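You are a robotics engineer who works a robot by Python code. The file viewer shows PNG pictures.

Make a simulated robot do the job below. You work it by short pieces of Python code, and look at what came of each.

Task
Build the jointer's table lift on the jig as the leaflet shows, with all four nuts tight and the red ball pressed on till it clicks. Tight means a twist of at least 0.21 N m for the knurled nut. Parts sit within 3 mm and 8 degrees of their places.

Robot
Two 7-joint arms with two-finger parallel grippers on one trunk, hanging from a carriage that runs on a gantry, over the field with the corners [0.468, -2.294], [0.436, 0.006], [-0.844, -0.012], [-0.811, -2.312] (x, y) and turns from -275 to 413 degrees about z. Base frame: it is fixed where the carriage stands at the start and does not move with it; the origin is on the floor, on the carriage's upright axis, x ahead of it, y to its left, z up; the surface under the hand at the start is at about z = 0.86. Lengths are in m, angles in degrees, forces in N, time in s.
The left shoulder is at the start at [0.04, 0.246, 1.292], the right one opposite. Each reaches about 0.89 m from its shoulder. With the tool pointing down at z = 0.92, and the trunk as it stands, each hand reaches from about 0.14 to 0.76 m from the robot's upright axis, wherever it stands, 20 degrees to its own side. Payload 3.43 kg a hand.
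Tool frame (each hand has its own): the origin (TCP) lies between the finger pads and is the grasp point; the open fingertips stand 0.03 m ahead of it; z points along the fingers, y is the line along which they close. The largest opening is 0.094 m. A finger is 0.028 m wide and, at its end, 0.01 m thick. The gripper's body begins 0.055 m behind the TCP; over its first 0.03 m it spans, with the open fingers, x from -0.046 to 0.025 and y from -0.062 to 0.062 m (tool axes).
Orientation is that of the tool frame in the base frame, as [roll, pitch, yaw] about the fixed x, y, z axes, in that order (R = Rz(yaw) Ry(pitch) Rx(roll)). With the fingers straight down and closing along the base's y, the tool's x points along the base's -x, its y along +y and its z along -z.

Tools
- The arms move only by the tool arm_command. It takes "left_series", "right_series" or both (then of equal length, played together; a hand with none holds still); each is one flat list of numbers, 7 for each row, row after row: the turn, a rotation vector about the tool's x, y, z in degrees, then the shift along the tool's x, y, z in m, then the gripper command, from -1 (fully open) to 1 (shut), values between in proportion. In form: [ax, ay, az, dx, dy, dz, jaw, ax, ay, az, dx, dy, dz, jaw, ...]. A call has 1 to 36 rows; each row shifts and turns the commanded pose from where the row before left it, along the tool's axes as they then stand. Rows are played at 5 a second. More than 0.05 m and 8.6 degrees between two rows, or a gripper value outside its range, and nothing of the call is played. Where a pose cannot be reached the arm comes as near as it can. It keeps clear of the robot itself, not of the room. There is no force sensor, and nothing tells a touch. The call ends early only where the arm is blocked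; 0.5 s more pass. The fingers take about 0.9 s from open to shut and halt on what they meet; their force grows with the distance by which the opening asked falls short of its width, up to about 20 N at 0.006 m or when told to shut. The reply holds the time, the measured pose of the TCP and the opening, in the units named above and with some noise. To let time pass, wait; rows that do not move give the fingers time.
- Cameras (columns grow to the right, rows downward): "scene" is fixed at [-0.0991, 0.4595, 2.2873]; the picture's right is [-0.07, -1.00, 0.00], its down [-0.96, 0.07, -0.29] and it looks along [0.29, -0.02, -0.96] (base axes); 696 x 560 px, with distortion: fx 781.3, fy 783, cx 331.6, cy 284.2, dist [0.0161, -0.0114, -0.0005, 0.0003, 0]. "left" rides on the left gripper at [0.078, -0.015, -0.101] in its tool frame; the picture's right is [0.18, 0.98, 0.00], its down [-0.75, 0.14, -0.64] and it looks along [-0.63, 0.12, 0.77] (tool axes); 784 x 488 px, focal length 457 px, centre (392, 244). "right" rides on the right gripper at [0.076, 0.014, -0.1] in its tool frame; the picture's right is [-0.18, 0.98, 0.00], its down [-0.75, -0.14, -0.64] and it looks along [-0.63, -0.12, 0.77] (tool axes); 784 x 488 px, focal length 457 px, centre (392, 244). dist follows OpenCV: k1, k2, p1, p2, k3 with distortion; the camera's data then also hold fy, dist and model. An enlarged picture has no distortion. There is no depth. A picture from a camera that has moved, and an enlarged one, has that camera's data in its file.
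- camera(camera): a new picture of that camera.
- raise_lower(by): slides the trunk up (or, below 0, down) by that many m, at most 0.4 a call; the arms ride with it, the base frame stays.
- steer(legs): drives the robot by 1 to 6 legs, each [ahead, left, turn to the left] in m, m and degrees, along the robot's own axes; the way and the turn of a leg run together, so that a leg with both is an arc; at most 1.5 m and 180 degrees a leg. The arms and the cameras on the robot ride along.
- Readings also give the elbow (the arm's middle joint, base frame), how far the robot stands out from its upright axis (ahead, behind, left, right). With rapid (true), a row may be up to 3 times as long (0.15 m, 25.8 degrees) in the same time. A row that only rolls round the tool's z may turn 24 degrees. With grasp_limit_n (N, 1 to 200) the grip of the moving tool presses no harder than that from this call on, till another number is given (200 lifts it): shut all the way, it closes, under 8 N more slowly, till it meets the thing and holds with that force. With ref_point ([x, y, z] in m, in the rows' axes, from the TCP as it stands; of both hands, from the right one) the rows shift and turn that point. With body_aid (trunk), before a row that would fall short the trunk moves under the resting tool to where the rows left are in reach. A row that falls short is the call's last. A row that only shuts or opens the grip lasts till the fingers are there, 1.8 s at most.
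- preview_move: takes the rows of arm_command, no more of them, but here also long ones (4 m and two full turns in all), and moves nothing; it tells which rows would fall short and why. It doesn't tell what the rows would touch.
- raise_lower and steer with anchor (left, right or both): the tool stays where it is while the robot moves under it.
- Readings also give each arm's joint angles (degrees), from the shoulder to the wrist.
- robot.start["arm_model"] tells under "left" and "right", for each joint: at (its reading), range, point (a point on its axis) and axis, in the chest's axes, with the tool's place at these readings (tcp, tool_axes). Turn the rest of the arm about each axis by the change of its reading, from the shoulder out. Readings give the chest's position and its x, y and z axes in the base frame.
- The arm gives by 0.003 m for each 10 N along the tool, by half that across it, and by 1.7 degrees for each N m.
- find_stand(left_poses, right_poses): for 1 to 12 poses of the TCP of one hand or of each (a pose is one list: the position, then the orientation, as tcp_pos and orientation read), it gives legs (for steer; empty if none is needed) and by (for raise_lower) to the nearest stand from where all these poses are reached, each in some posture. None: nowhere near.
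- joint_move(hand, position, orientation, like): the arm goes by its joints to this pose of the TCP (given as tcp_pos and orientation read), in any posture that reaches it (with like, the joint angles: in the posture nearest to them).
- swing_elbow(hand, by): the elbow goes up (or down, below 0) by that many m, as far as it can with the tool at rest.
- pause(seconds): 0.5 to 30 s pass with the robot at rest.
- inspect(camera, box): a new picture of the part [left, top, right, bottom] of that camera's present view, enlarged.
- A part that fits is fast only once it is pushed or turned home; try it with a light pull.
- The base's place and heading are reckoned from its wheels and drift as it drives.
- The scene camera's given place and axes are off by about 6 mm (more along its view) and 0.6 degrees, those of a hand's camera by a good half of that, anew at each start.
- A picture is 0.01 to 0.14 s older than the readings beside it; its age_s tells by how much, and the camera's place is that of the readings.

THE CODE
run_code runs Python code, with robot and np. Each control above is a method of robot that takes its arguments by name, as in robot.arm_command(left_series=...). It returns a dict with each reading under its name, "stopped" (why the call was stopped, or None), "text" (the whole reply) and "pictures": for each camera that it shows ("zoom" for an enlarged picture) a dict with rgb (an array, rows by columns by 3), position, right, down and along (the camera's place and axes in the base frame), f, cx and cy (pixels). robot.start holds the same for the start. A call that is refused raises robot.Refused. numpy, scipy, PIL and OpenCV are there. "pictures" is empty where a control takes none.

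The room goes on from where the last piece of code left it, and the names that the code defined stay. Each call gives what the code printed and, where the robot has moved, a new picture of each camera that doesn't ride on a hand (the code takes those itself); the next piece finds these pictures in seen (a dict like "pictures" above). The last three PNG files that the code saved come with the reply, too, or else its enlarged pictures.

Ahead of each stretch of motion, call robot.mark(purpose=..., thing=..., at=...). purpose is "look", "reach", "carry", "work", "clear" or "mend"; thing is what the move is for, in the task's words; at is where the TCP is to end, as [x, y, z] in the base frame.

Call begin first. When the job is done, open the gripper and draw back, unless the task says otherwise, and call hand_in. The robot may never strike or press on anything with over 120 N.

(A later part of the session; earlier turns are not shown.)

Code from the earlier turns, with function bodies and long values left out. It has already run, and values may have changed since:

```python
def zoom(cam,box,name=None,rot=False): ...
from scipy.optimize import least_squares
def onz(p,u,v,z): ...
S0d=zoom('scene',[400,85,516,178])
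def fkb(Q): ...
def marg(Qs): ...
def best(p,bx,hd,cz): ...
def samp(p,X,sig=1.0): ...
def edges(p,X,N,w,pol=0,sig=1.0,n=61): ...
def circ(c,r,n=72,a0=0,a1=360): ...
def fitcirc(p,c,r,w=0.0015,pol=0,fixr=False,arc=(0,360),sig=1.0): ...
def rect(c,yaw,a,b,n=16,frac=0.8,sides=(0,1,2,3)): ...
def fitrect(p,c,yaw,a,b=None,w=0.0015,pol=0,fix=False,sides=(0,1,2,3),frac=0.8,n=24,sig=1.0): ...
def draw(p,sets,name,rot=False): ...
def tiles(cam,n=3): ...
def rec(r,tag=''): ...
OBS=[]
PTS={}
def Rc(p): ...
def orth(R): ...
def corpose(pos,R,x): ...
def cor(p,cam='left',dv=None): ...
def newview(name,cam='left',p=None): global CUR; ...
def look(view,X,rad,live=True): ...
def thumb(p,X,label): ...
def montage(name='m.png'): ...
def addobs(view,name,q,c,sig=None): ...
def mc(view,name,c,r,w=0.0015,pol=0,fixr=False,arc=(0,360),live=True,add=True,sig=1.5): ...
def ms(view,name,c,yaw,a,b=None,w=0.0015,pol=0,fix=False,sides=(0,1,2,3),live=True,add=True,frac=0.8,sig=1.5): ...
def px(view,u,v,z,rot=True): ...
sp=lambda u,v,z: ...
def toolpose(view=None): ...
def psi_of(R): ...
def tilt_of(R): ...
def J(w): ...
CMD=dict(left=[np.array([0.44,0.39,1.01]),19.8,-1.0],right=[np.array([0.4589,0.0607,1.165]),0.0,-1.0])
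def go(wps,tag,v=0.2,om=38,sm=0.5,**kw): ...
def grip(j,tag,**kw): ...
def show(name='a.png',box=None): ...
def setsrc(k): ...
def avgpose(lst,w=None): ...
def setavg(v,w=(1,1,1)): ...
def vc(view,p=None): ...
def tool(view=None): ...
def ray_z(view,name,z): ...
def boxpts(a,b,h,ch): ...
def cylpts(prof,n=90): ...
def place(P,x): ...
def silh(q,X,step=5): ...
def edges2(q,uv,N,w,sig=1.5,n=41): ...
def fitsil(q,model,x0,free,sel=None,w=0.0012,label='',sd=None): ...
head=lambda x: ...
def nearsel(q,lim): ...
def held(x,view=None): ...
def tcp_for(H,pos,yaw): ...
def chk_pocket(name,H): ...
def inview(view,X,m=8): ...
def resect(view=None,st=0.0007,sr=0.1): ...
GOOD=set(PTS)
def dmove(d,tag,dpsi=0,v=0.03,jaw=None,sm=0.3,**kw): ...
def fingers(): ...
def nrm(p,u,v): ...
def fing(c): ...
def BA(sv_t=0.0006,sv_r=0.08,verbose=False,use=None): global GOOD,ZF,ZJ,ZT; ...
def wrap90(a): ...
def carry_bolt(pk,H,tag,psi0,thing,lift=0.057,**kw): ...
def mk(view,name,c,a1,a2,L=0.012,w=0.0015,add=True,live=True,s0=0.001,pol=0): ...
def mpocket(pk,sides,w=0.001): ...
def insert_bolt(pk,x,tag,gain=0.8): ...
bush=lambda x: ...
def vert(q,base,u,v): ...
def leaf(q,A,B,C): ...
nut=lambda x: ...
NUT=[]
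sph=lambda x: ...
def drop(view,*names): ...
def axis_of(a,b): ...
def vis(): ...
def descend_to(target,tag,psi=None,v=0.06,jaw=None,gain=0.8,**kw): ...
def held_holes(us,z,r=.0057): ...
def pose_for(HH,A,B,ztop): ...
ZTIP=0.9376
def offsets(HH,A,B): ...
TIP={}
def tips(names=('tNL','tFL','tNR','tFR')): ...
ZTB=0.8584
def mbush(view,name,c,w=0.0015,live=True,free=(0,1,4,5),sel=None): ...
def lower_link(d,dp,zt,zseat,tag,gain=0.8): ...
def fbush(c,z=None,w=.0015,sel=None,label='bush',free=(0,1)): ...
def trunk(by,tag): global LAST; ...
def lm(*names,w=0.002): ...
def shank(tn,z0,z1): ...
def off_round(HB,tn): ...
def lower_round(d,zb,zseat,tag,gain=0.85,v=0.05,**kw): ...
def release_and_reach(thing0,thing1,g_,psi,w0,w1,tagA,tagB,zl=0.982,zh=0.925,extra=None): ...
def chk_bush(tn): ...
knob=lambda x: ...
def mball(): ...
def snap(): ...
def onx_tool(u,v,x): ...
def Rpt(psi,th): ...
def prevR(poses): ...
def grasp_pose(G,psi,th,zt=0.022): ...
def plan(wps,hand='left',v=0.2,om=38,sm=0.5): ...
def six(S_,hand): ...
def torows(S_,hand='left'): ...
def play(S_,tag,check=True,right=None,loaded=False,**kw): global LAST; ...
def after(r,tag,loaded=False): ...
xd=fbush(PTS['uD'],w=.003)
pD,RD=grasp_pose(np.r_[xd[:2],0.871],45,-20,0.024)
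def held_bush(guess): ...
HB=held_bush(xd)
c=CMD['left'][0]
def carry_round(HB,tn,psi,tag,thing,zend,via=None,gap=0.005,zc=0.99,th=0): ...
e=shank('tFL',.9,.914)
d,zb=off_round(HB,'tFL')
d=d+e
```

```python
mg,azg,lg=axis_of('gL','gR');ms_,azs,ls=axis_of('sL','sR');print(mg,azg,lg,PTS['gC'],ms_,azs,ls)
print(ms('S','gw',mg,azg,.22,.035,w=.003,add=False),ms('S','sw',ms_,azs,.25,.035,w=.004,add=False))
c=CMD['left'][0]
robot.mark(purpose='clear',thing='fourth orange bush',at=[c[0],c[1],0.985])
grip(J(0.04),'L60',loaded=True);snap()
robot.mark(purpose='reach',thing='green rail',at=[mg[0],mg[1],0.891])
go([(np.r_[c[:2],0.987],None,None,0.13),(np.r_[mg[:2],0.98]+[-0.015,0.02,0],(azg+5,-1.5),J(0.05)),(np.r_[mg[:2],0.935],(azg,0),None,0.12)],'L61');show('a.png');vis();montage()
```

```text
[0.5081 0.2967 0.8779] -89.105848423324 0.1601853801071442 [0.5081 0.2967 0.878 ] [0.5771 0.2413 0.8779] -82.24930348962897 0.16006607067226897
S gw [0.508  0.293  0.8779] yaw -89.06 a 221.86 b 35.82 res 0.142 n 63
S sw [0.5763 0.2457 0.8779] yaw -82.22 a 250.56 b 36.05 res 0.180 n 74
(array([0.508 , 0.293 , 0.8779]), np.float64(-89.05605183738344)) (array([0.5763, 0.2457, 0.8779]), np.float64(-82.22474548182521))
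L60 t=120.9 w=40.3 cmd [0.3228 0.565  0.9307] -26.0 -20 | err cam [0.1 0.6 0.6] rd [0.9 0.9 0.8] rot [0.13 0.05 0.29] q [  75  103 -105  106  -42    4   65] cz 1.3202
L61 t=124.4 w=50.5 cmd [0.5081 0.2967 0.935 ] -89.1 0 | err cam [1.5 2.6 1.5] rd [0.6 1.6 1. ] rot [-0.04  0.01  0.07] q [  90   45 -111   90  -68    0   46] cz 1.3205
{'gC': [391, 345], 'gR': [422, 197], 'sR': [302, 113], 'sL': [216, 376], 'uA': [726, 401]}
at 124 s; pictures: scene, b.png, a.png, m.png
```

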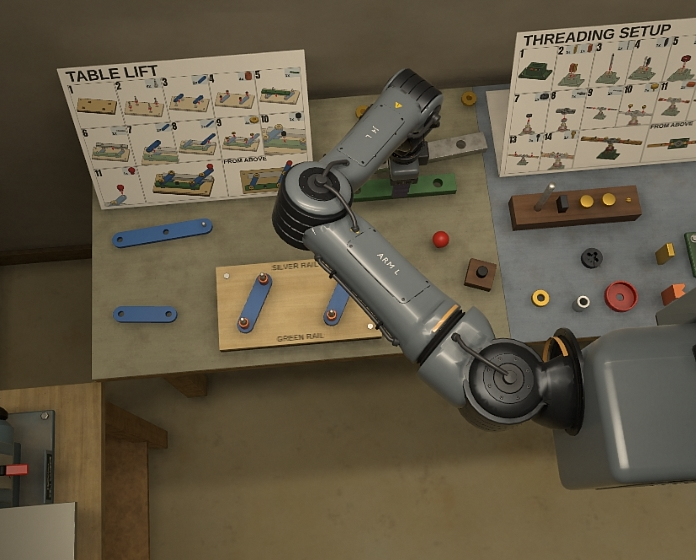

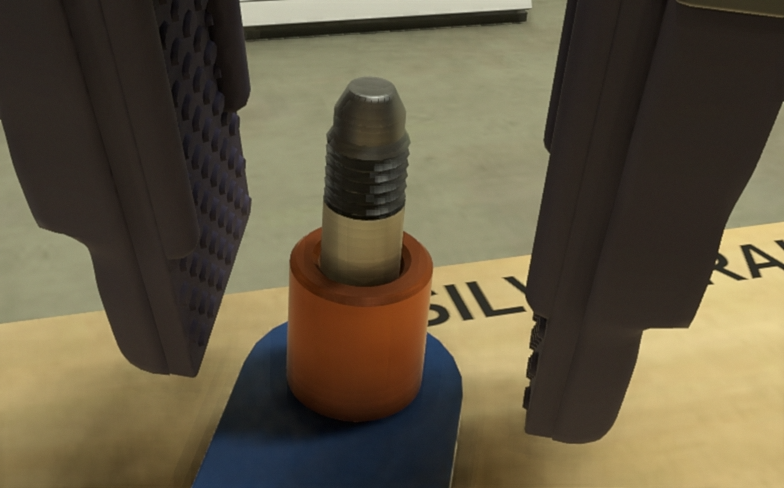

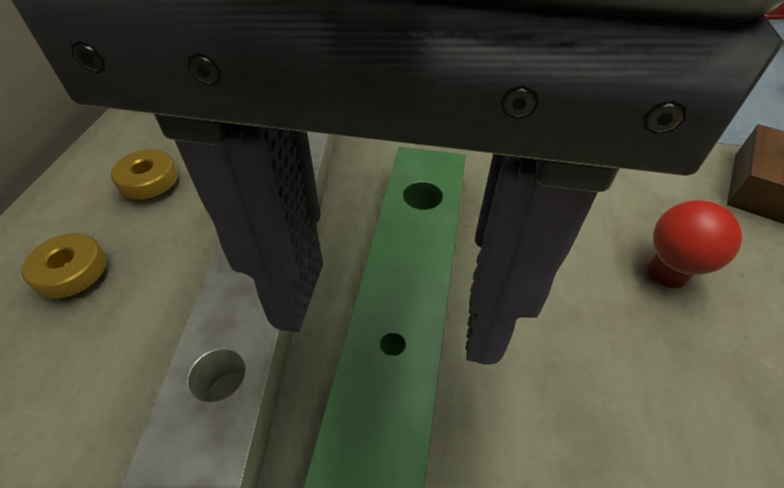

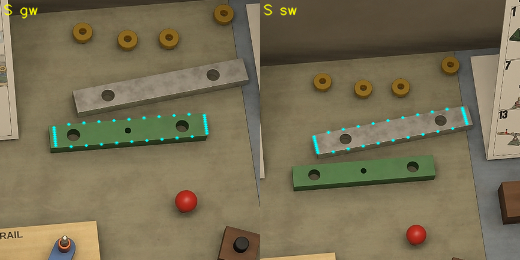

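```python
lm('gC','gR','sL')
print(ms('S','gw',mg,azg,.23,.036,w=.002,add=False,sides=(0,2)),ms('S','sw',ms_,azs,.26,.036,w=.003,add=False,sides=(0,2)))
def fnut(c,z=None,w=.002,free=(0,1,4,5),sel=None,label='nut',view=None):
    z=ZTB if z is None else z
    return fitsil(look(view or CUR,np.r_[c[:2],z+.005],.024),nut,np.r_[c[:2],z,0,.015,.010],list(free),sel,label=label,w=w)
NUT[1]=fnut(NUT[1]);NUT[2]=fnut(NUT[2])
BU={}
def bushes(names):
    for n in names:
        BU[n]=mc('S','b'+n,np.r_[TIP[n][:2],.9145],.0083,.0008,-1,add=False,arc=(90,270))
tips(('tNL','tFL','tNR'));bushes(('tNL','tFL','tNR'));montage()
descend_to(np.r_[mg[:2],0.8912],'L62',azg)
grip(1,'L63');show('a.png');vis()
```

```text
L61 gC [0.5078 0.296  0.878 ] d 9.74 res 0.054 n 90
L61 gR [0.5089 0.2156 0.8779] d 19.40 res 0.024 n 90
L61 sL [0.5663 0.3202 0.8779] d 19.79 res 0.037 n 90
resect L61 {'gC': 0.5, 'gR': 0.6, 'sL': 0.4} shift [ 0.31  0.14 -0.66] rot [ 0.02  0.04 -0.02] | tool-cmd [1.22 1.89 0.29] dpsi 0.10 tilt [ 0.01 -0.  ]
S gw [0.5081 0.2962 0.8779] yaw -90.05 a 230.45 b 36.00 res 0.174 n 29
S sw [0.5772 0.2407 0.8779] yaw -81.95 a 258.35 b 36.00 res 0.213 n 28
(array([0.5081, 0.2962, 0.8779]), np.float64(-90.04902146026383)) (array([0.5772, 0.2407, 0.8779]), np.float64(-81.95433388070036))
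nut [0.6623 0.2808 0.8584 0.     0.0152 0.0059] res 0.175 n 109
nut [0.6601 0.2175 0.8584 0.     0.0153 0.0053] res 0.133 n 121
S tNL [0.2483 0.6028 0.9376] d 4.39 res 0.057 n 90
S tFL [0.3294 0.5638 0.9376] d 4.46 res 0.072 n 90
S tNR [0.2513 0.4429 0.9376] d 4.26 res 0.069 n 89
S btNL [0.2482 0.6027 0.9145] d 16.36 res 0.062 n 90
S btFL [0.3291 0.5638 0.9145] d 16.28 res 0.064 n 89
S btNR [0.2516 0.4427 0.9145] d 16.35 res 0.053 n 90
L62 t=125.9 w=50.5 cmd [0.5071 0.2952 0.8912] -89.1 0 | err cam [1.  3.5 0.3] rd [-0.5  1.4 -0.6] rot [-0.03 -0.02  0.09] q [  85   43 -112   86  -64   -2   44] cz 1.3205
L63 t=126.9 w=36.0 cmd [0.5071 0.2952 0.8912] -89.1 0 | err cam [1.2 3.6 0.3] rd [-0.3  1.4 -0.6] rot [-0.04 -0.09  0.08] q [  85   43 -112   86  -64   -2   44] cz 1.3205
{'gC': [386, 276], 'gR': [424, 118], 'sR': [285, 37], 'sL': [163, 311]}
at 127 s; pictures: scene, m.png, a.png
```

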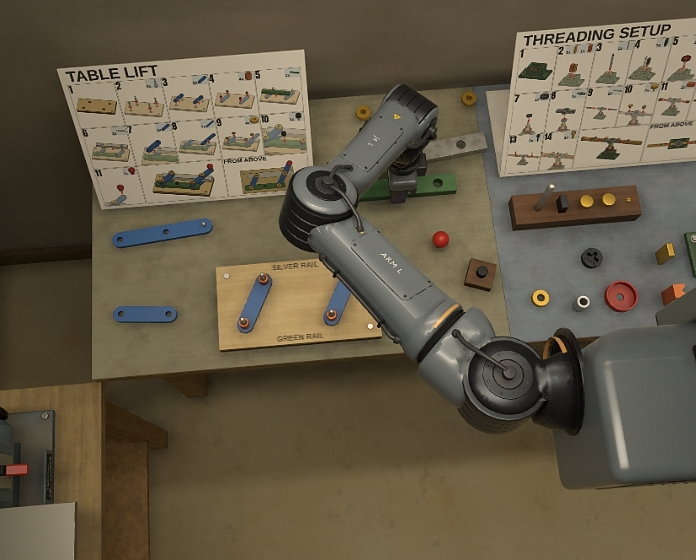

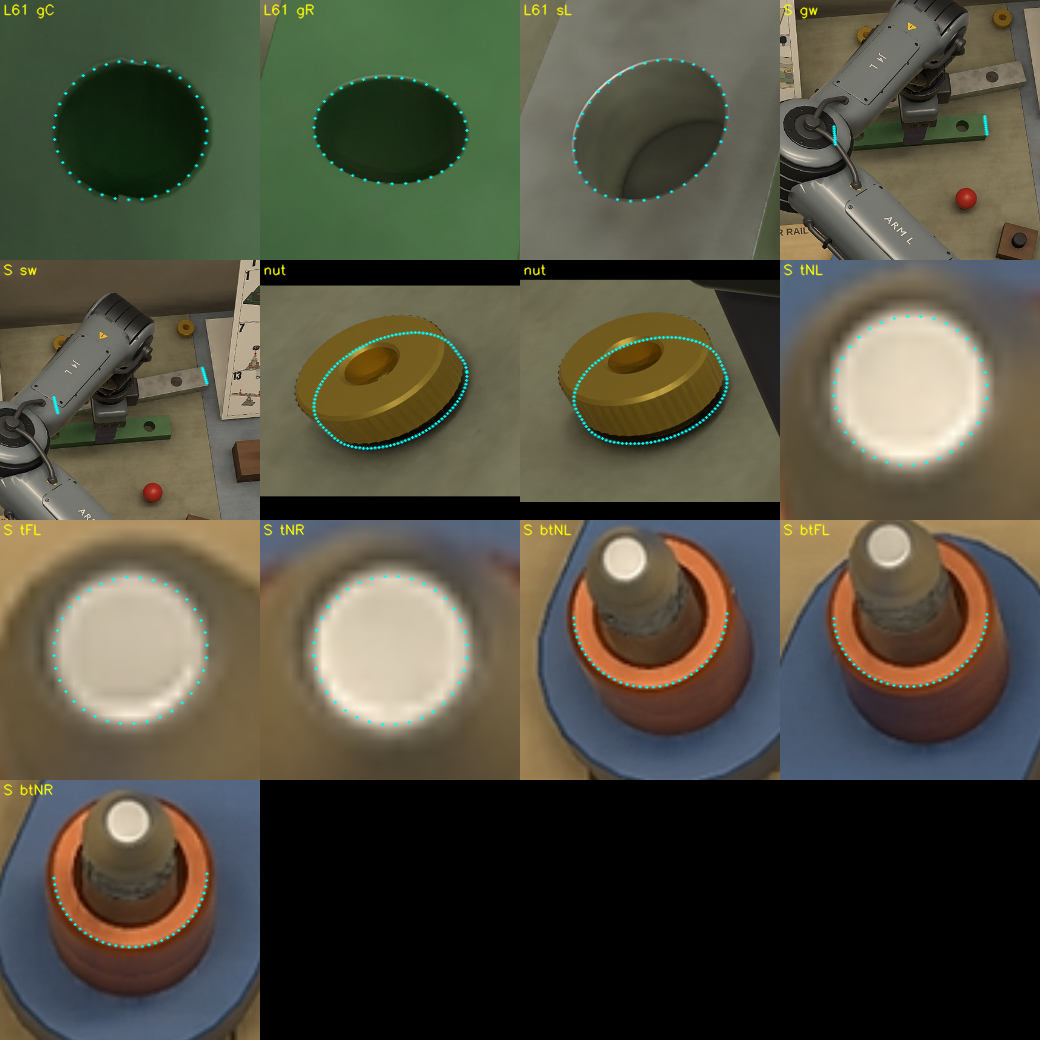

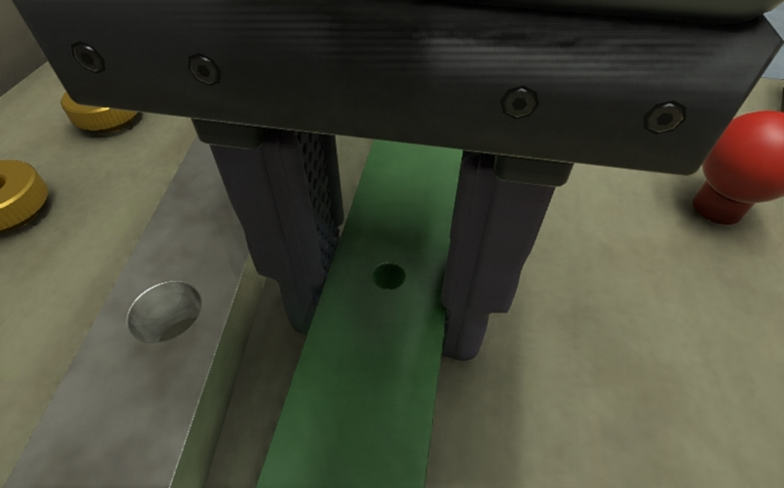

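```python
ZR=0.8779
def rail_edges(zt,s0,s1,label='rail'):
    "sideways offset and yaw of the held rail's edges, from s0 to s1 along the tool's x"
    tp,Rt=tool();q=vc(CUR,zoom('left',[220,0,580,224]));q2=vc(CUR,zoom('left',[280,230,500,367]));rows=[];XX=[]
    for qq,ss,sides in((q,np.linspace(.022,.048,25),(-1,1)),(q2,np.linspace(-.06,-.035,20),(1,))):
        for sg in sides:
            X=np.array([tp+Rt@[s,sg*.018,zt] for s in ss]);N=np.tile(sg*Rt[:,1],(len(ss),1));e,g=edges(qq,X,N,.0012,0,1.5)
            rows+=[(s,sg,sg*ee) for s,ee,gg in zip(ss,e,g) if gg>0.3*np.median(g)]
    A=np.array(rows);so=least_squares(lambda x:x[0]+x[1]*A[:,0]+x[2]*A[:,1]-A[:,2],[0,0,0],loss='cauchy',f_scale=1e-4)
    print(label,'y0 %.2f slope deg %.2f halfwidth %.2f res %.3f'%(so.x[0]*1e3,np.degrees(so.x[1]),18+so.x[2]*1e3,1e3*np.median(abs(so.fun))));return so.x
lm('sL');tp,Rt=tool();hc=Rt.T@(mc(CUR,'hc',px(CUR,389,275,ZR),.0048,.001,add=False)-tp);print(hc)
e=rail_edges(hc[2],0,0);print([Rt.T@(PTS[n]-tp) for n in('gL','gC','gR')])
HH=[np.array([hc[0]+s,hc[1]+e[1]*s,hc[2]]) for s in(.08005,-.08005)]
montage()
tgtA,tgtB=(BU['tNL']+TIP['tNL'])/2,(BU['tNR']+TIP['tNR'])/2;print(np.linalg.norm((tgtA-tgtB)[:2]))
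p_,ps=pose_for(HH,tgtA,tgtB,ZTIP+0.0195+0.005);print(p_,ps)
robot.mark(purpose='carry',thing='green rail',at=[p_[0],p_[1],0.928])
c=CMD['left'][0]
go([(c+[0,0,0.045],None,None,0.09),(c+[-0.02,0.012,0.103],None,None,0.13),(p_+[0,0,0.018],ps,None,0.17),(p_,None,None,0.05)],'L64',sm=0.6);show('a.png');vis()
```

```text
L63 sL [0.5658 0.3205 0.8779] d 19.47 res 0.056 n 90
resect L63 {'sL': 0.1} shift [0.38 0.2  0.16] rot [0.   0.02 0.  ] | tool-cmd [0.8  2.22 0.05] dpsi 0.08 tilt [ 0.09 -0.03]
L63 hc [0.5077 0.2967 0.8779] d 10.02 res 0.035 n 85
[-0.0007 -0.0002  0.0133]
rail y0 -0.17 slope deg 0.00 halfwidth 17.89 res 0.028
[array([0.0794, 0.0003, 0.0132]), array([-0.0007,  0.0002,  0.0133]), array([-0.0808,  0.    ,  0.0134])]
0.15997998722305645
[0.25   0.5235 0.9754] -88.84685475842141
L64 t=131.7 w=36.0 cmd [0.25   0.5235 0.9754] -88.8 0 | err cam [0.9 1.6 1.6] rd [-0.7  1.4  0.8] rot [-0.06 -0.    0.12] q [  88  105 -104  120  -76   -8   16] cz 1.3225
{'gL': [78, 122], 'gC': [138, 65], 'gR': [184, 22], 'sL': [56, 72], 'pFR': [300, 180], 'pNR': [418, 248], 'pFL': [175, 446], 'tFL': [107, 386], 'cFR': [268, 125], 'cNR': [499, 154], 'tNR': [423, 166], 'tFR': [285, 98], 'uA': [286, 88], 'uB': [364, 54]}
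at 132 s; pictures: scene, m.png, a.png
```

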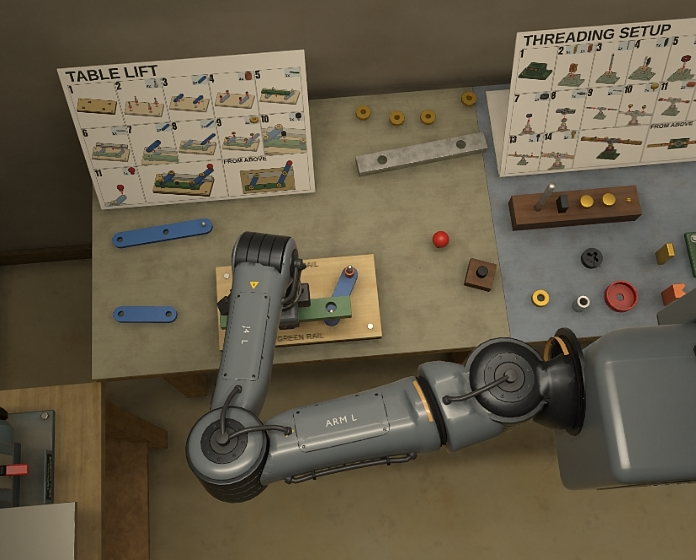

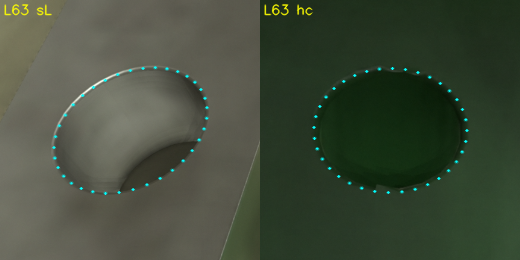

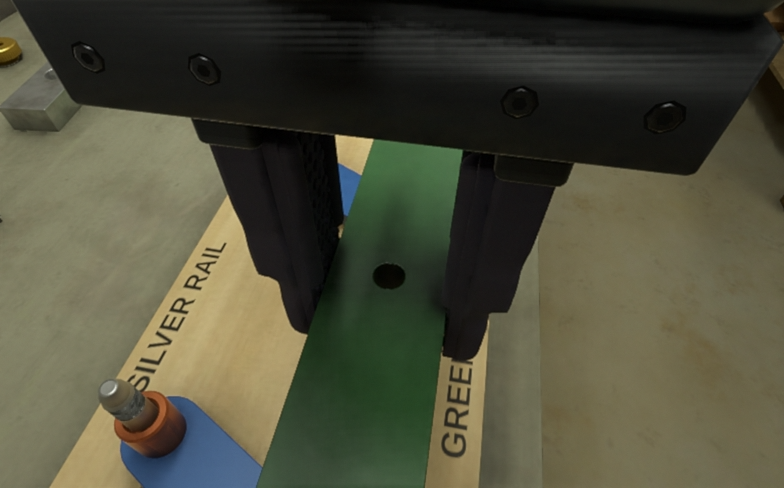

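```python
OBS[:]=[o for o in OBS if o[1][0] not in 'ut' and o[1]!='ball']
def tipobs(n,pol=-1):
    PTS[n]=TIP[n].copy();GOOD.add(n);mc(CUR,n,PTS[n],.0022,.0014,pol);OBS[-1]=OBS[-1][:3]+(OBS[-1][3]*1.5,)
def edge_obs(name,A,B,n=5,w=.002,pol=0):
    "points of a straight jig edge: returns sideways offsets"
    d=(B-A)/np.linalg.norm(B-A);N=np.array([-d[1],d[0],0]);q=look(CUR,(A+B)/2,np.linalg.norm(B-A)*.6);X=A+np.linspace(0,1,40)[:,None]*(B-A)
    s,g=edges(q,X,np.tile(N,(40,1)),w,pol,1.5);print(name,'edge offs mm',np.round(np.polyfit(np.linspace(0,1,40),s,1)*1e3,2),'N',N)
tipobs('tFL');resect()
tp,Rt=tool();hc2=Rt.T@(mc(CUR,'hc',tp+Rt@hc,.0048,.001,add=False)-tp);print(hc2-hc);e=rail_edges(hc[2],0,0)
d,dp,zt=offsets(HH,tgtA,tgtB)
hR=mc('S','hR',tp+Rt@HH[1],.0097,.002,add=False);print('scene hole - model',(hR-(tp+Rt@HH[1]))*1e3)
tips(('tFR',));bushes(('tFR',));montage()
c=CMD['left'][0]
go([(c+d*0.85+[0,0,-0.008],CMD['left'][1]+dp,None,0.03),(c+d*0.85+[0,0,0.9145+0.0035+0.0195-zt],None,None,0.04)],'L65',sm=0.4);show('a.png');vis()
```

```text
L64 tFL [0.3285 0.5642 0.9376] d 4.41 res 0.058 n 90
resect L64 {'tFL': 0.2} shift [ 0.44 -0.21  0.37] rot [-0.02  0.02  0.02] | tool-cmd [0.56 0.98 1.34] dpsi 0.09 tilt [ 0.03 -0.07]
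L64 hc [0.2505 0.5235 0.9634] d 9.82 res 0.073 n 86
[-0.0002  0.0001  0.    ]
rail y0 -0.21 slope deg 0.05 halfwidth 17.93 res 0.016
offs A [-0.44 -1.02] B [-0.7  -0.91] dpsi -0.09 z 0.9633 0.9635
S hR [0.252  0.4436 0.9635] d 19.82 res 0.059 n 84
scene hole - model [-0.1047 -0.0688  0.    ]
S tFR [0.3315 0.4038 0.9376] d 4.38 res 0.074 n 90
S btFR [0.3315 0.404  0.9145] d 16.31 res 0.057 n 90
L65 t=133.2 w=36.0 cmd [0.2495 0.5227 0.9495] -88.9 0 | err cam [ 1.8  2.8 -0.6] rd [-0.1  1.2  1.1] rot [-0.05 -0.01  0.18] q [  86  103 -108  118  -70   -9   14] cz 1.3225
{'gL': [56, 89], 'gC': [123, 33], 'sL': [36, 40], 'pFR': [293, 146], 'pNR': [421, 215], 'pFL': [148, 424], 'tFL': [57, 346], 'cFR': [260, 92], 'cNR': [507, 119], 'tNR': [427, 116], 'tFR': [275, 49], 'uA': [279, 57], 'uB': [363, 24]}
at 133 s; pictures: scene, m.png, a.png
```

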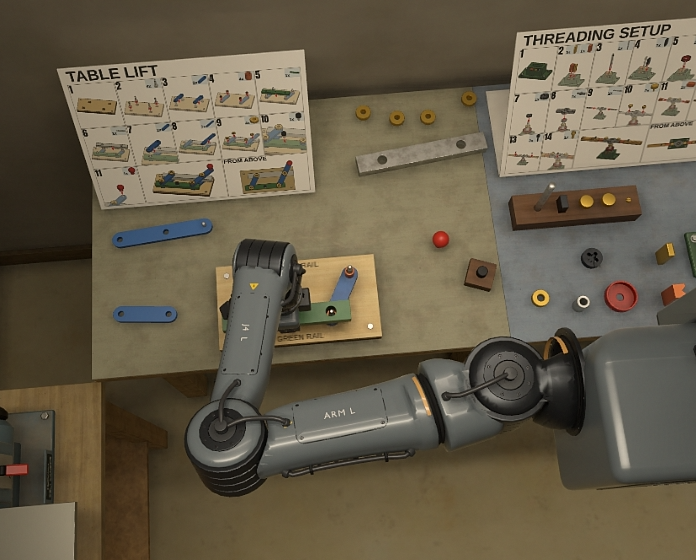

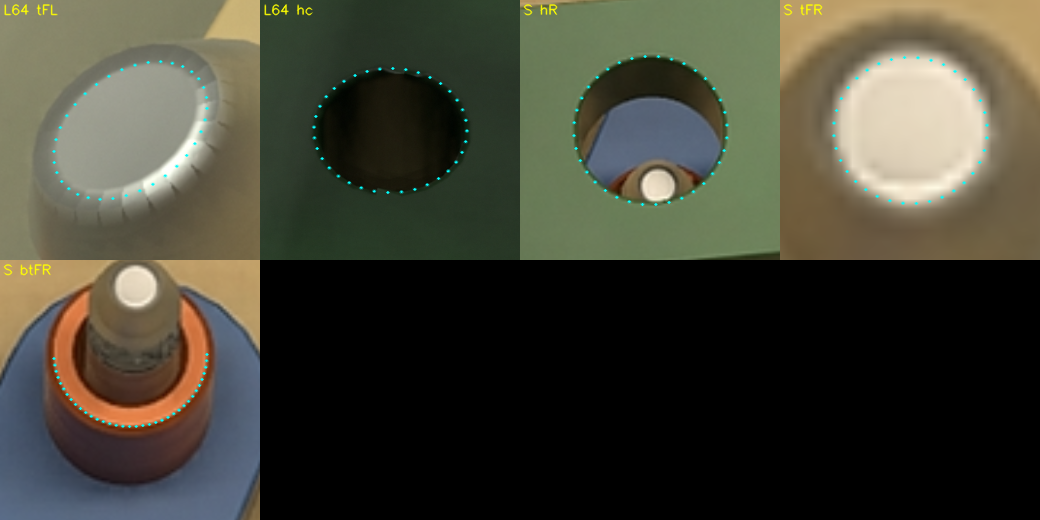

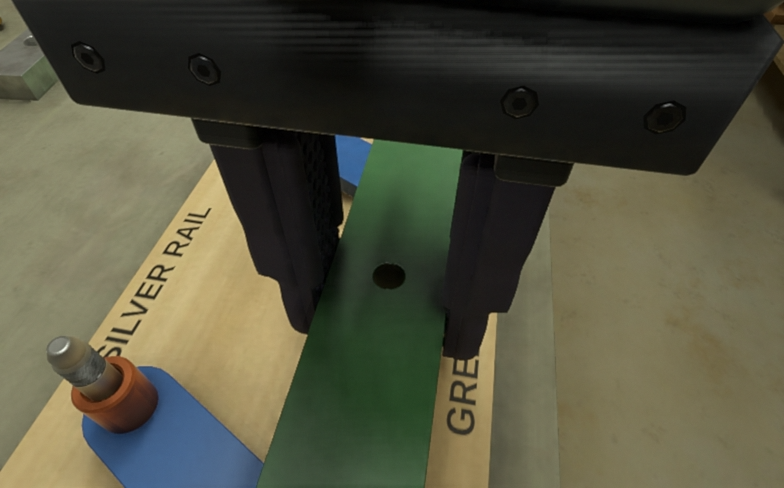

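```python
tipobs('tFL')
def scene_hole_obs(h,r=.0099):
    "use the scene camera's view of a held hole to check the hand's place"
    tp,Rt=tool();X=tp+Rt@h;hR=mc('S','hR',X,r,.002,add=False);print('scene hole - model',(hR-X)*1e3);return hR-X
resect();d,dp,zt=offsets(HH,tgtA,tgtB);e=scene_hole_obs(HH[1]);montage()
d=d-e*0.6;print(d*1e3);assert np.linalg.norm(d)<0.002
c=CMD['left'][0];ZRT=0.8945+0.0195
go([(c+d*0.8+[0,0,-0.0012],CMD['left'][1]+dp*0.8,None,0.01),(c+d*0.8+[0,0,-0.008],None,None,0.018),(c+d*0.8+[0,0,ZRT-zt],None,None,0.03)],'L66',sm=0.3,loaded=True);show('a.png');offsets(HH,tgtA,tgtB)
zoom('scene',[290,265,406,358],'b.png');
```

```text
L65 tFL [0.3292 0.5636 0.9376] d 4.47 res 0.058 n 89
resect L65 {'tFL': 0.1} shift [0.13 0.21 0.04] rot [ 0.01  0.01 -0.  ] | tool-cmd [0.83 1.83 0.22] dpsi 0.16 tilt [ 0.02 -0.03]
offs A [-0.26 -1.06] B [-0.44 -0.95] dpsi -0.06 z 0.9363 0.9364
S hR [0.252  0.4438 0.9364] d 19.52 res 0.043 n 88
scene hole - model [0.1283 0.0619 0.    ]
[-0.4293 -1.0435  0.    ]
L66 t=134.9 w=36.0 cmd [0.2492 0.5218 0.9271] -89.0 0 | err cam [ 0.6 -0.3  1.7] rd [-0.1 -0.3  1.1] rot [-0.06 -0.01  0.25] q [  84  102 -110  117  -65  -10   14] cz 1.3225
offs A [0.71 1.92] B [0.41 2.03] dpsi -0.11 z 0.9151 0.9153
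at 135 s; pictures: scene, m.png, a.png, b.png
```

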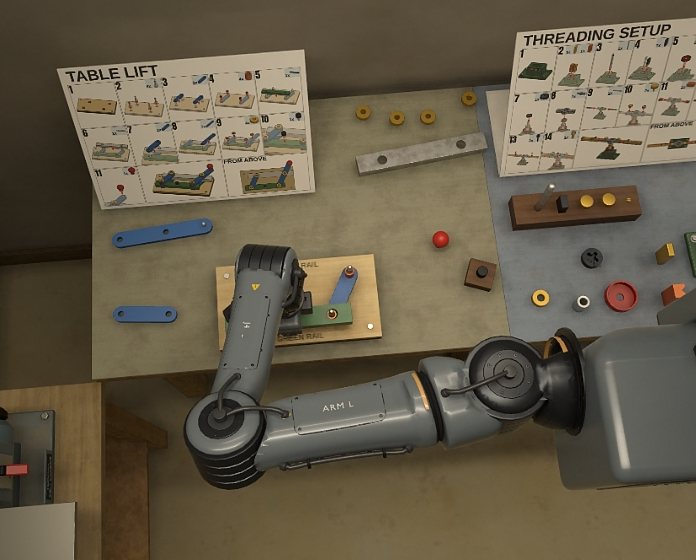

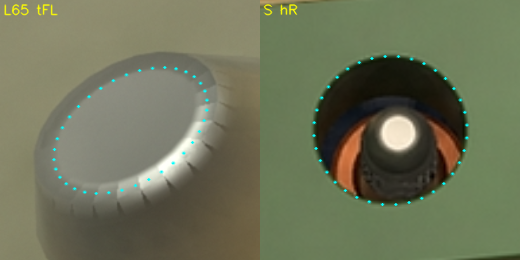

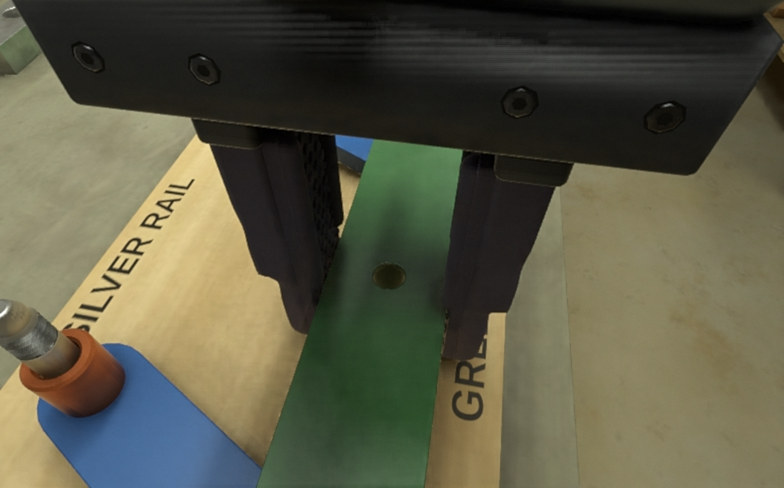

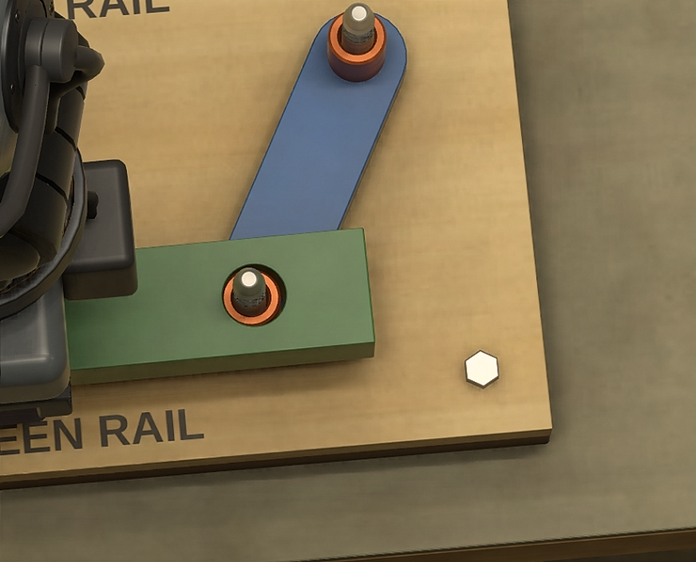

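```python
c=CMD['left'][0]
robot.mark(purpose='clear',thing='green rail',at=[c[0],c[1],0.985])
grip(J(0.05),'L67',loaded=True);show('b.png')
for n in('gL','gC','gR'):GOOD.discard(n)
robot.mark(purpose='reach',thing='silver rail',at=[ms_[0],ms_[1],0.891])
go([(np.r_[c[:2],0.987],None,None,0.13),(np.r_[ms_[:2],0.98]+[-0.015,0.015,0],azs,None),(np.r_[ms_[:2],0.935],None,None,0.12)],'L68');show('a.png');vis()
SG=vc('S',zoom('scene',[210,225,390,370],'c.png'))
```

```text
L67 t=136.0 w=50.0 cmd [0.2492 0.5218 0.9271] -89.0 0 | err cam [-0.1  0.3  1. ] rd [-0.8  0.9  0.7] rot [-0.01 -0.05  0.27] q [  83  102 -110  117  -65  -11   14] cz 1.3226
L68 t=139.7 w=50.0 cmd [0.5771 0.2413 0.935 ] -82.2 0 | err cam [2.7 4.1 0.9] rd [ 1.6  2.6 -0.3] rot [0.15 0.19 0.09] q [  89   29 -111   70  -69    6   50] cz 1.3189
{'gR': [587, 338], 'sR': [424, 194]}
at 140 s; pictures: scene, b.png, a.png, c.png
```

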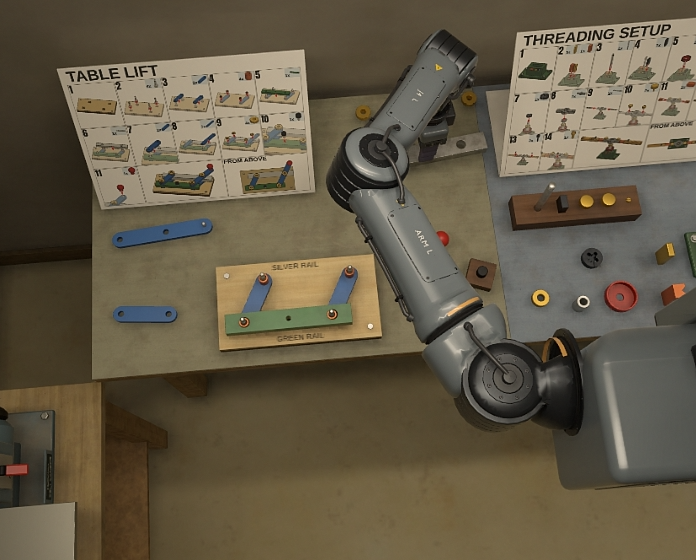

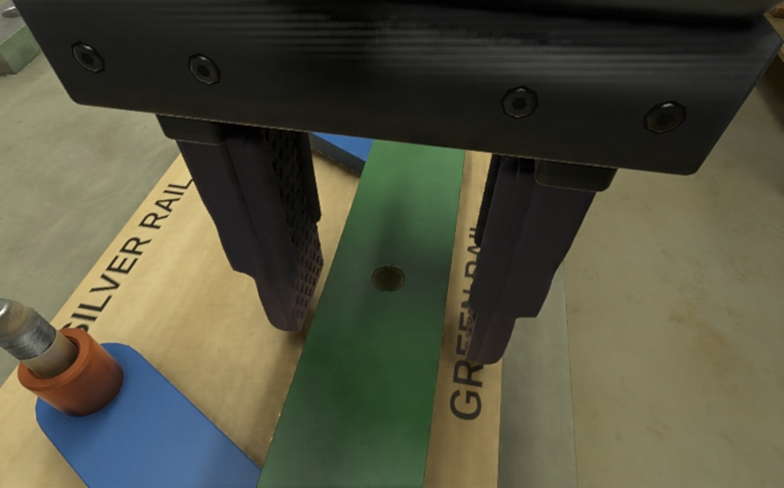

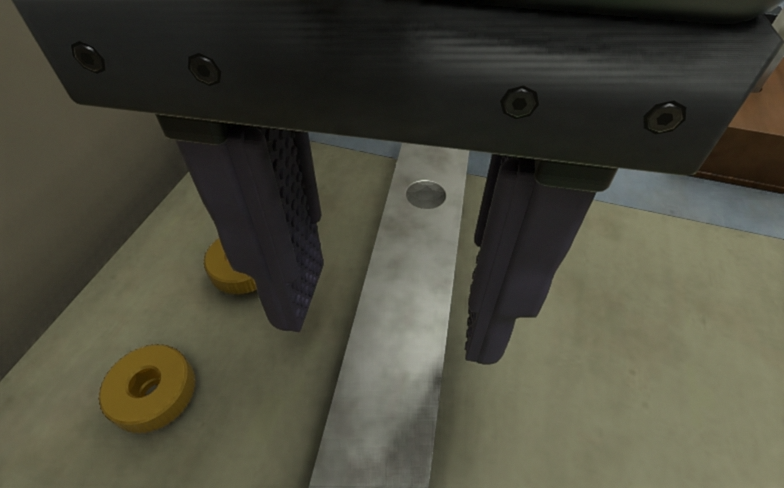

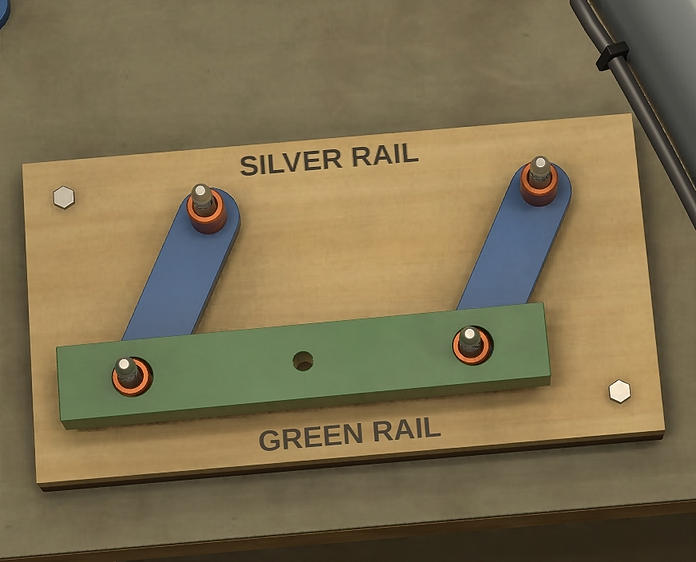

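```python
lm('sR',w=.003)
N2=vc(CUR,show('b.png',[70,330,230,445]))
n2=mc(CUR,'n2',px(CUR,144,380,.872),.0063,.001,0)
mc('S','n2',onz(vc('S',S0d),-20,195,.872),.0063,.001,0,live=False,add=False)
tips();bushes(('tFL','tFR'));montage()
```

```text
L68 sR [0.587  0.1619 0.8779] d 19.50 res 0.052 n 88
resect L68 {'sR': 0.2} shift [0.66 0.11 0.03] rot [-0.01  0.05 -0.01] | tool-cmd [2.51 2.81 0.29] dpsi 0.11 tilt [-0.12  0.13]
L68 n2 [0.6605 0.2819 0.872 ] d 12.47 res 0.011 n 70
S n2 [0.6596 0.2829 0.872 ] d 12.38 res 0.043 n 20
S tNL [0.2483 0.6027 0.9376] d 4.41 res 0.062 n 90
S tFL [0.3294 0.5639 0.9376] d 4.44 res 0.075 n 90
S tNR [0.2511 0.4428 0.9376] d 4.41 res 0.069 n 90
S tFR [0.3315 0.4038 0.9376] d 4.35 res 0.091 n 90
S btFL [0.3291 0.5638 0.9145] d 16.25 res 0.063 n 90
S btFR [0.3315 0.404  0.9145] d 16.25 res 0.050 n 90
at 140 s; pictures: b.png, m.png
```

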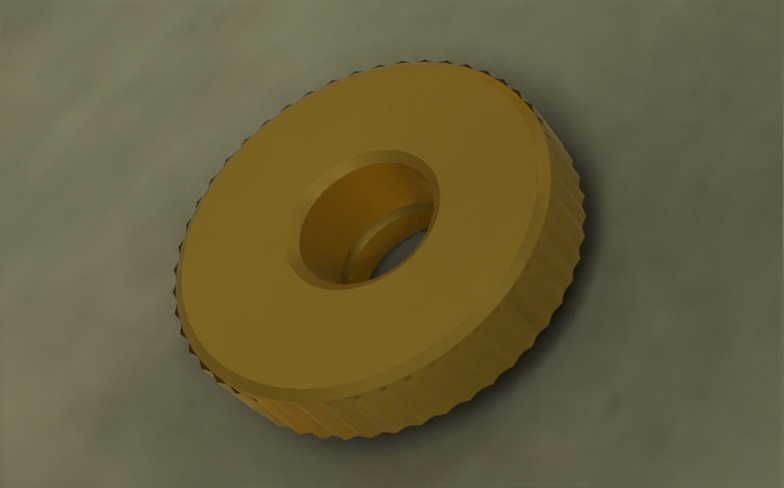

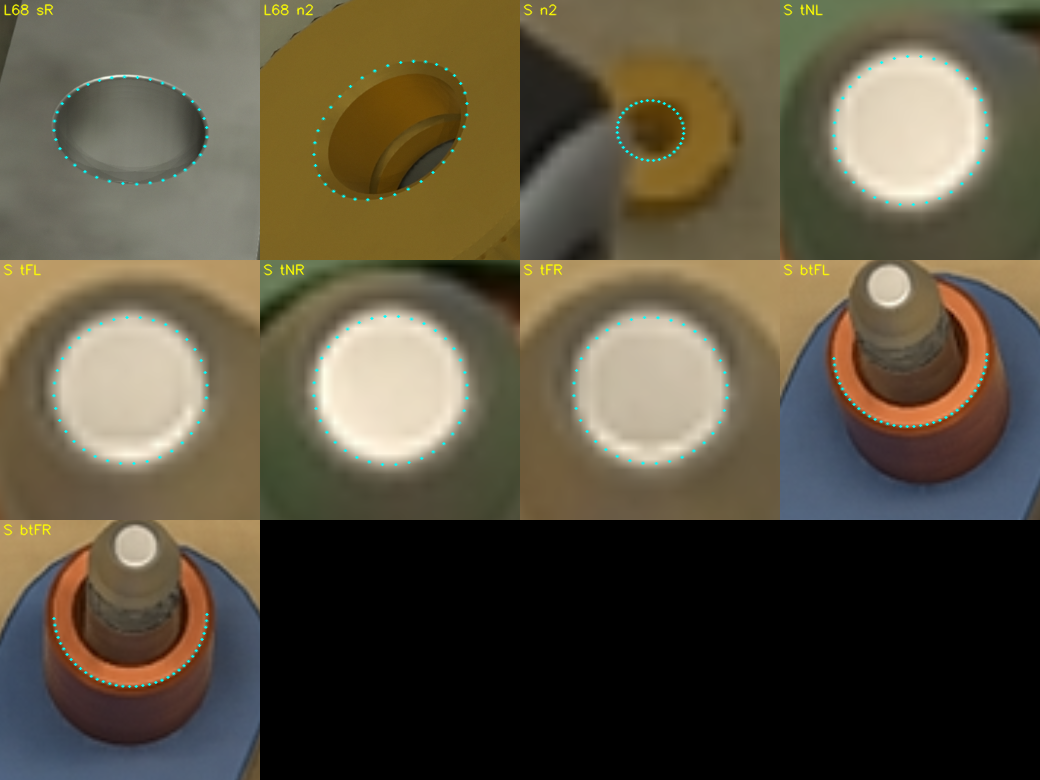

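```python
PTS['n2']=ray_z(CUR,'n2',0.8724);GOOD.add('n2')
descend_to(np.r_[ms_[:2],0.8912],'L69',azs,gain=0.7)
grip(1,'L70');show('a.png');vis()
mc(CUR,'n2',PTS['n2'],.00625,.0012,0,fixr=True);mc(CUR,'n2',ray_z(CUR,'n2',0.8724),.00625,.0004,0);resect()
tp,Rt=tool();hs=[Rt.T@(PTS[n]-tp) for n in('sL','sR')];print(hs);e=rail_edges(hs[0][2],0,0)
scene_hole_obs(hs[1],.0097);montage()
```

```text
L69 t=141.2 w=50.0 cmd [0.5754 0.2394 0.8912] -82.2 0 | err cam [2.  2.  0.7] rd [-1.3  1.  -0.2] rot [0.15 0.08 0.08] q [  84   27 -112   67  -66    5   49] cz 1.3189
L70 t=142.3 w=36.0 cmd [0.5754 0.2394 0.8912] -82.2 0 | err cam [ 1.3  1.4 -0. ] rd [0.7 0.9 0.1] rot [0.14 0.02 0.08] q [  84   27 -112   67  -65    5   49] cz 1.3189
{'gR': [627, 274], 'sR': [422, 120], 'n2': [60, 327]}
L70 n2 [0.6596 0.2815 0.8724] d 12.50 res 0.031 n 82
L70 n2 [0.6596 0.2815 0.8724] d 12.43 res 0.016 n 83
resect L70 {'n2': 0.1} shift [0.33 0.5  0.17] rot [ 0.01  0.03 -0.  ] | tool-cmd [1.21 1.47 0.2 ] dpsi 0.09 tilt [0.01 0.13]
[array([0.0804, 0.0007, 0.0136]), array([-0.0796,  0.0005,  0.0133])]
rail y0 -0.15 slope deg -0.05 halfwidth 17.89 res 0.019
S hR [0.5875 0.1619 0.8779] d 19.34 res 0.091 n 90
scene hole - model [-0.394  -0.1431  0.    ]
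at 142 s; pictures: scene, a.png, m.png
```

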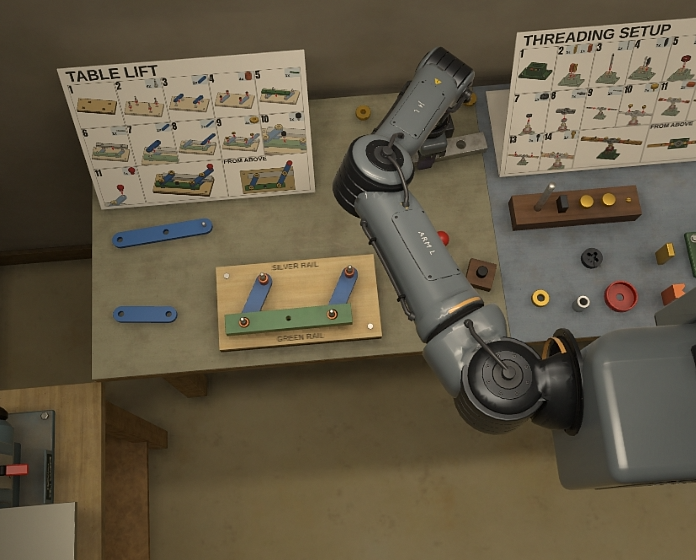

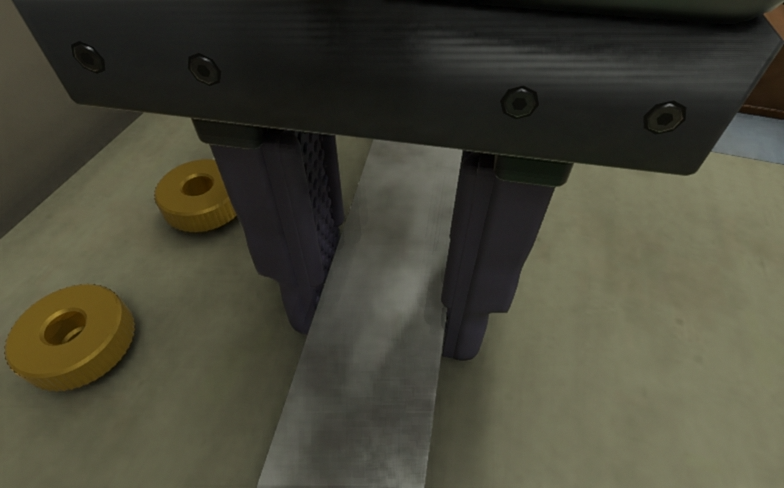

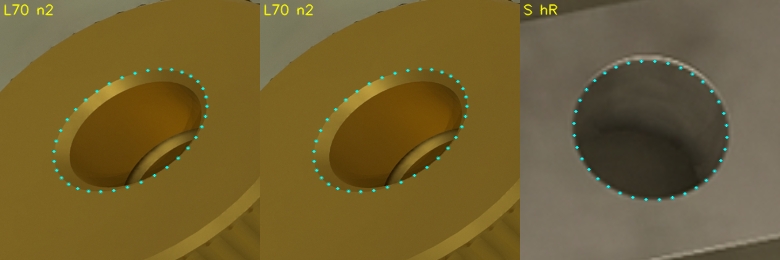

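```python
HH=[np.array([0.0004+s,-0.00015,0.0135]) for s in(.08,-.08)]
tgtA,tgtB=(BU['tFL']+TIP['tFL'])/2,(BU['tFR']+TIP['tFR'])/2;print(np.linalg.norm((tgtA-tgtB)[:2]))
p_,ps=pose_for(HH,tgtA,tgtB,ZTIP+0.0195+0.005);print(p_,ps);p_[1]-=0.0008
robot.mark(purpose='carry',thing='silver rail',at=[p_[0],p_[1],0.928])
c=CMD['left'][0];GOOD.discard('sL');GOOD.discard('sR')
go([(c+[0,0,0.045],None,None,0.09),(c+[-0.02,0.015,0.103],None,None,0.13),(p_+[0,0,0.018],ps,None,0.17),(p_,None,None,0.05)],'L71',sm=0.6);show('a.png');vis()
```

```text
0.15993298036397433
[0.3305 0.4835 0.9756] -89.20701120413368
L71 t=147.1 w=36.0 cmd [0.3305 0.4827 0.9756] -89.2 0 | err cam [3.3 0.8 0.2] rd [ 0.6 -1.   0. ] rot [ 0.04 -0.04  0.2 ] q [ 103   89 -118  115  -76   -6   26] cz 1.3205
{'gL': [150, 177], 'gC': [206, 105], 'gR': [247, 52], 'sR': [192, 16], 'sL': [116, 114], 'pFR': [419, 252], 'pNR': [577, 342], 'cFR': [367, 181], 'cNR': [637, 216], 'tNR': [625, 267], 'tFR': [427, 169], 'uA': [371, 131], 'uB': [448, 88], 'n2': [41, 79]}
at 147 s; pictures: scene, a.png
```

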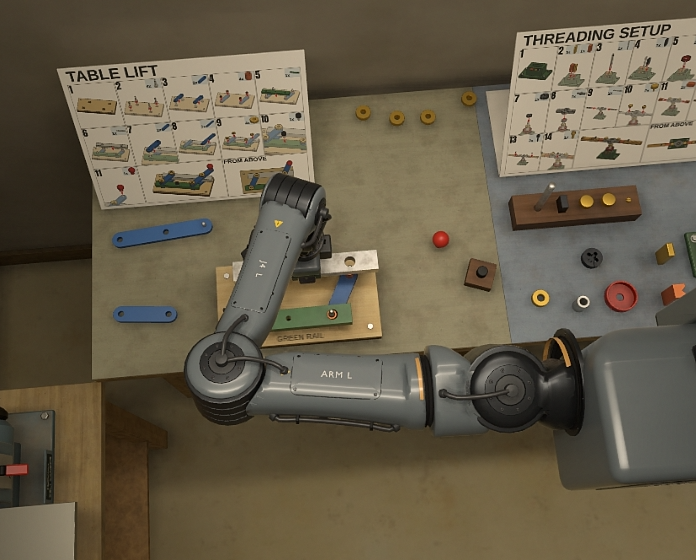

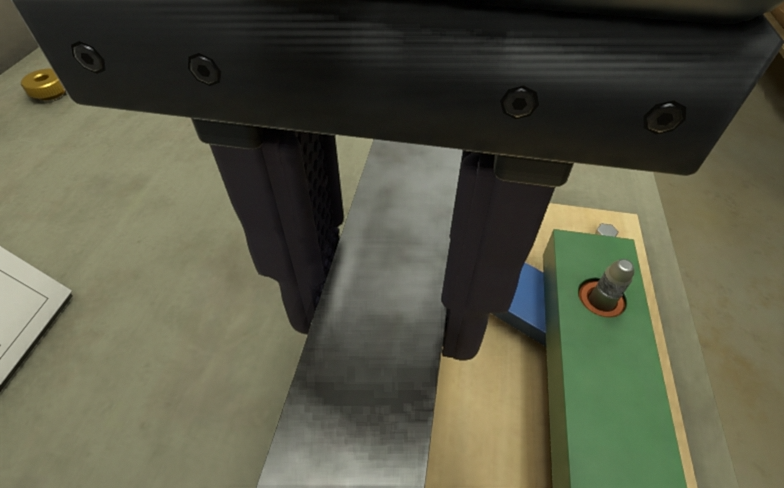

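```python
tipobs('tNR');mc(CUR,'n2',PTS['n2'],.00625,.002,0,fixr=True);OBS[-1]=OBS[-1][:3]+(OBS[-1][3]*4,);lm('cNR');e=rail_edges(0.0135,0,0)
d,dp,zt=offsets(HH,tgtA,tgtB);e=scene_hole_obs(HH[1],.0098);montage();d=d-e*0.6
assert np.linalg.norm(d)<0.003
c=CMD['left'][0]
go([(c+d*0.8+[0,0,-0.008],CMD['left'][1]+dp,None,0.03),(c+d*0.8+[0,0,0.9145+0.0035+0.0195-zt],None,None,0.04)],'L72',sm=0.4)
tipobs('tNR');lm('cNR');d,dp,zt=offsets(HH,tgtA,tgtB);e=scene_hole_obs(HH[1],.0098);montage('b.png')
```

```text
L71 tNR [0.2509 0.442  0.9376] d 4.69 res 0.038 n 90
L71 n2 [0.6597 0.2815 0.8724] d 12.50 res 0.109 n 37
L71 cNR [0.2117 0.3517 0.88  ] res [0.033 0.06 ]
resect L71 {'tNR': 0.2, 'n2': 0.3, 'cNR': 0.0} shift [ 0.04  0.55 -0.12] rot [0.01 0.05 0.02] | tool-cmd [ 1.69  0.53 -0.05] dpsi 0.17 tilt [0.07 0.06]
rail y0 -0.14 slope deg -0.07 halfwidth 17.95 res 0.026
offs A [-1.47  0.23] B [-1.94  0.29] dpsi -0.17 z 0.9621 0.962
S hR [0.3336 0.4039 0.962 ] d 19.95 res 0.050 n 90
scene hole - model [0.1662 0.277  0.    ]
L72 t=148.6 w=36.0 cmd [0.3291 0.4827 0.951 ] -89.4 0 | err cam [ 0.8  2.3 -0.8] rd [-1.5  2.  -1. ] rot [ 0.07 -0.04  0.37] q [ 100   88 -120  113  -72   -8   25] cz 1.3205
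L72 tNR [0.2513 0.4436 0.9376] d 4.71 res 0.051 n 89
L72 cNR [0.2122 0.3535 0.88  ] res [0.03 0.06]
resect L72 {'tNR': 0.3, 'cNR': 0.1} shift [-0.02 -0.27  0.3 ] rot [-0.02  0.01 -0.02] | tool-cmd [-0.25  1.41 -0.4 ] dpsi 0.32 tilt [0.04 0.03]
offs A [ 1.9  -0.72] B [ 1.47 -0.66] dpsi -0.15 z 0.9372 0.9371
S hR [0.3305 0.4048 0.9371] d 19.68 res 0.060 n 90
scene hole - model [0.4957 0.1936 0.    ]
at 149 s; pictures: scene, m.png, b.png
```

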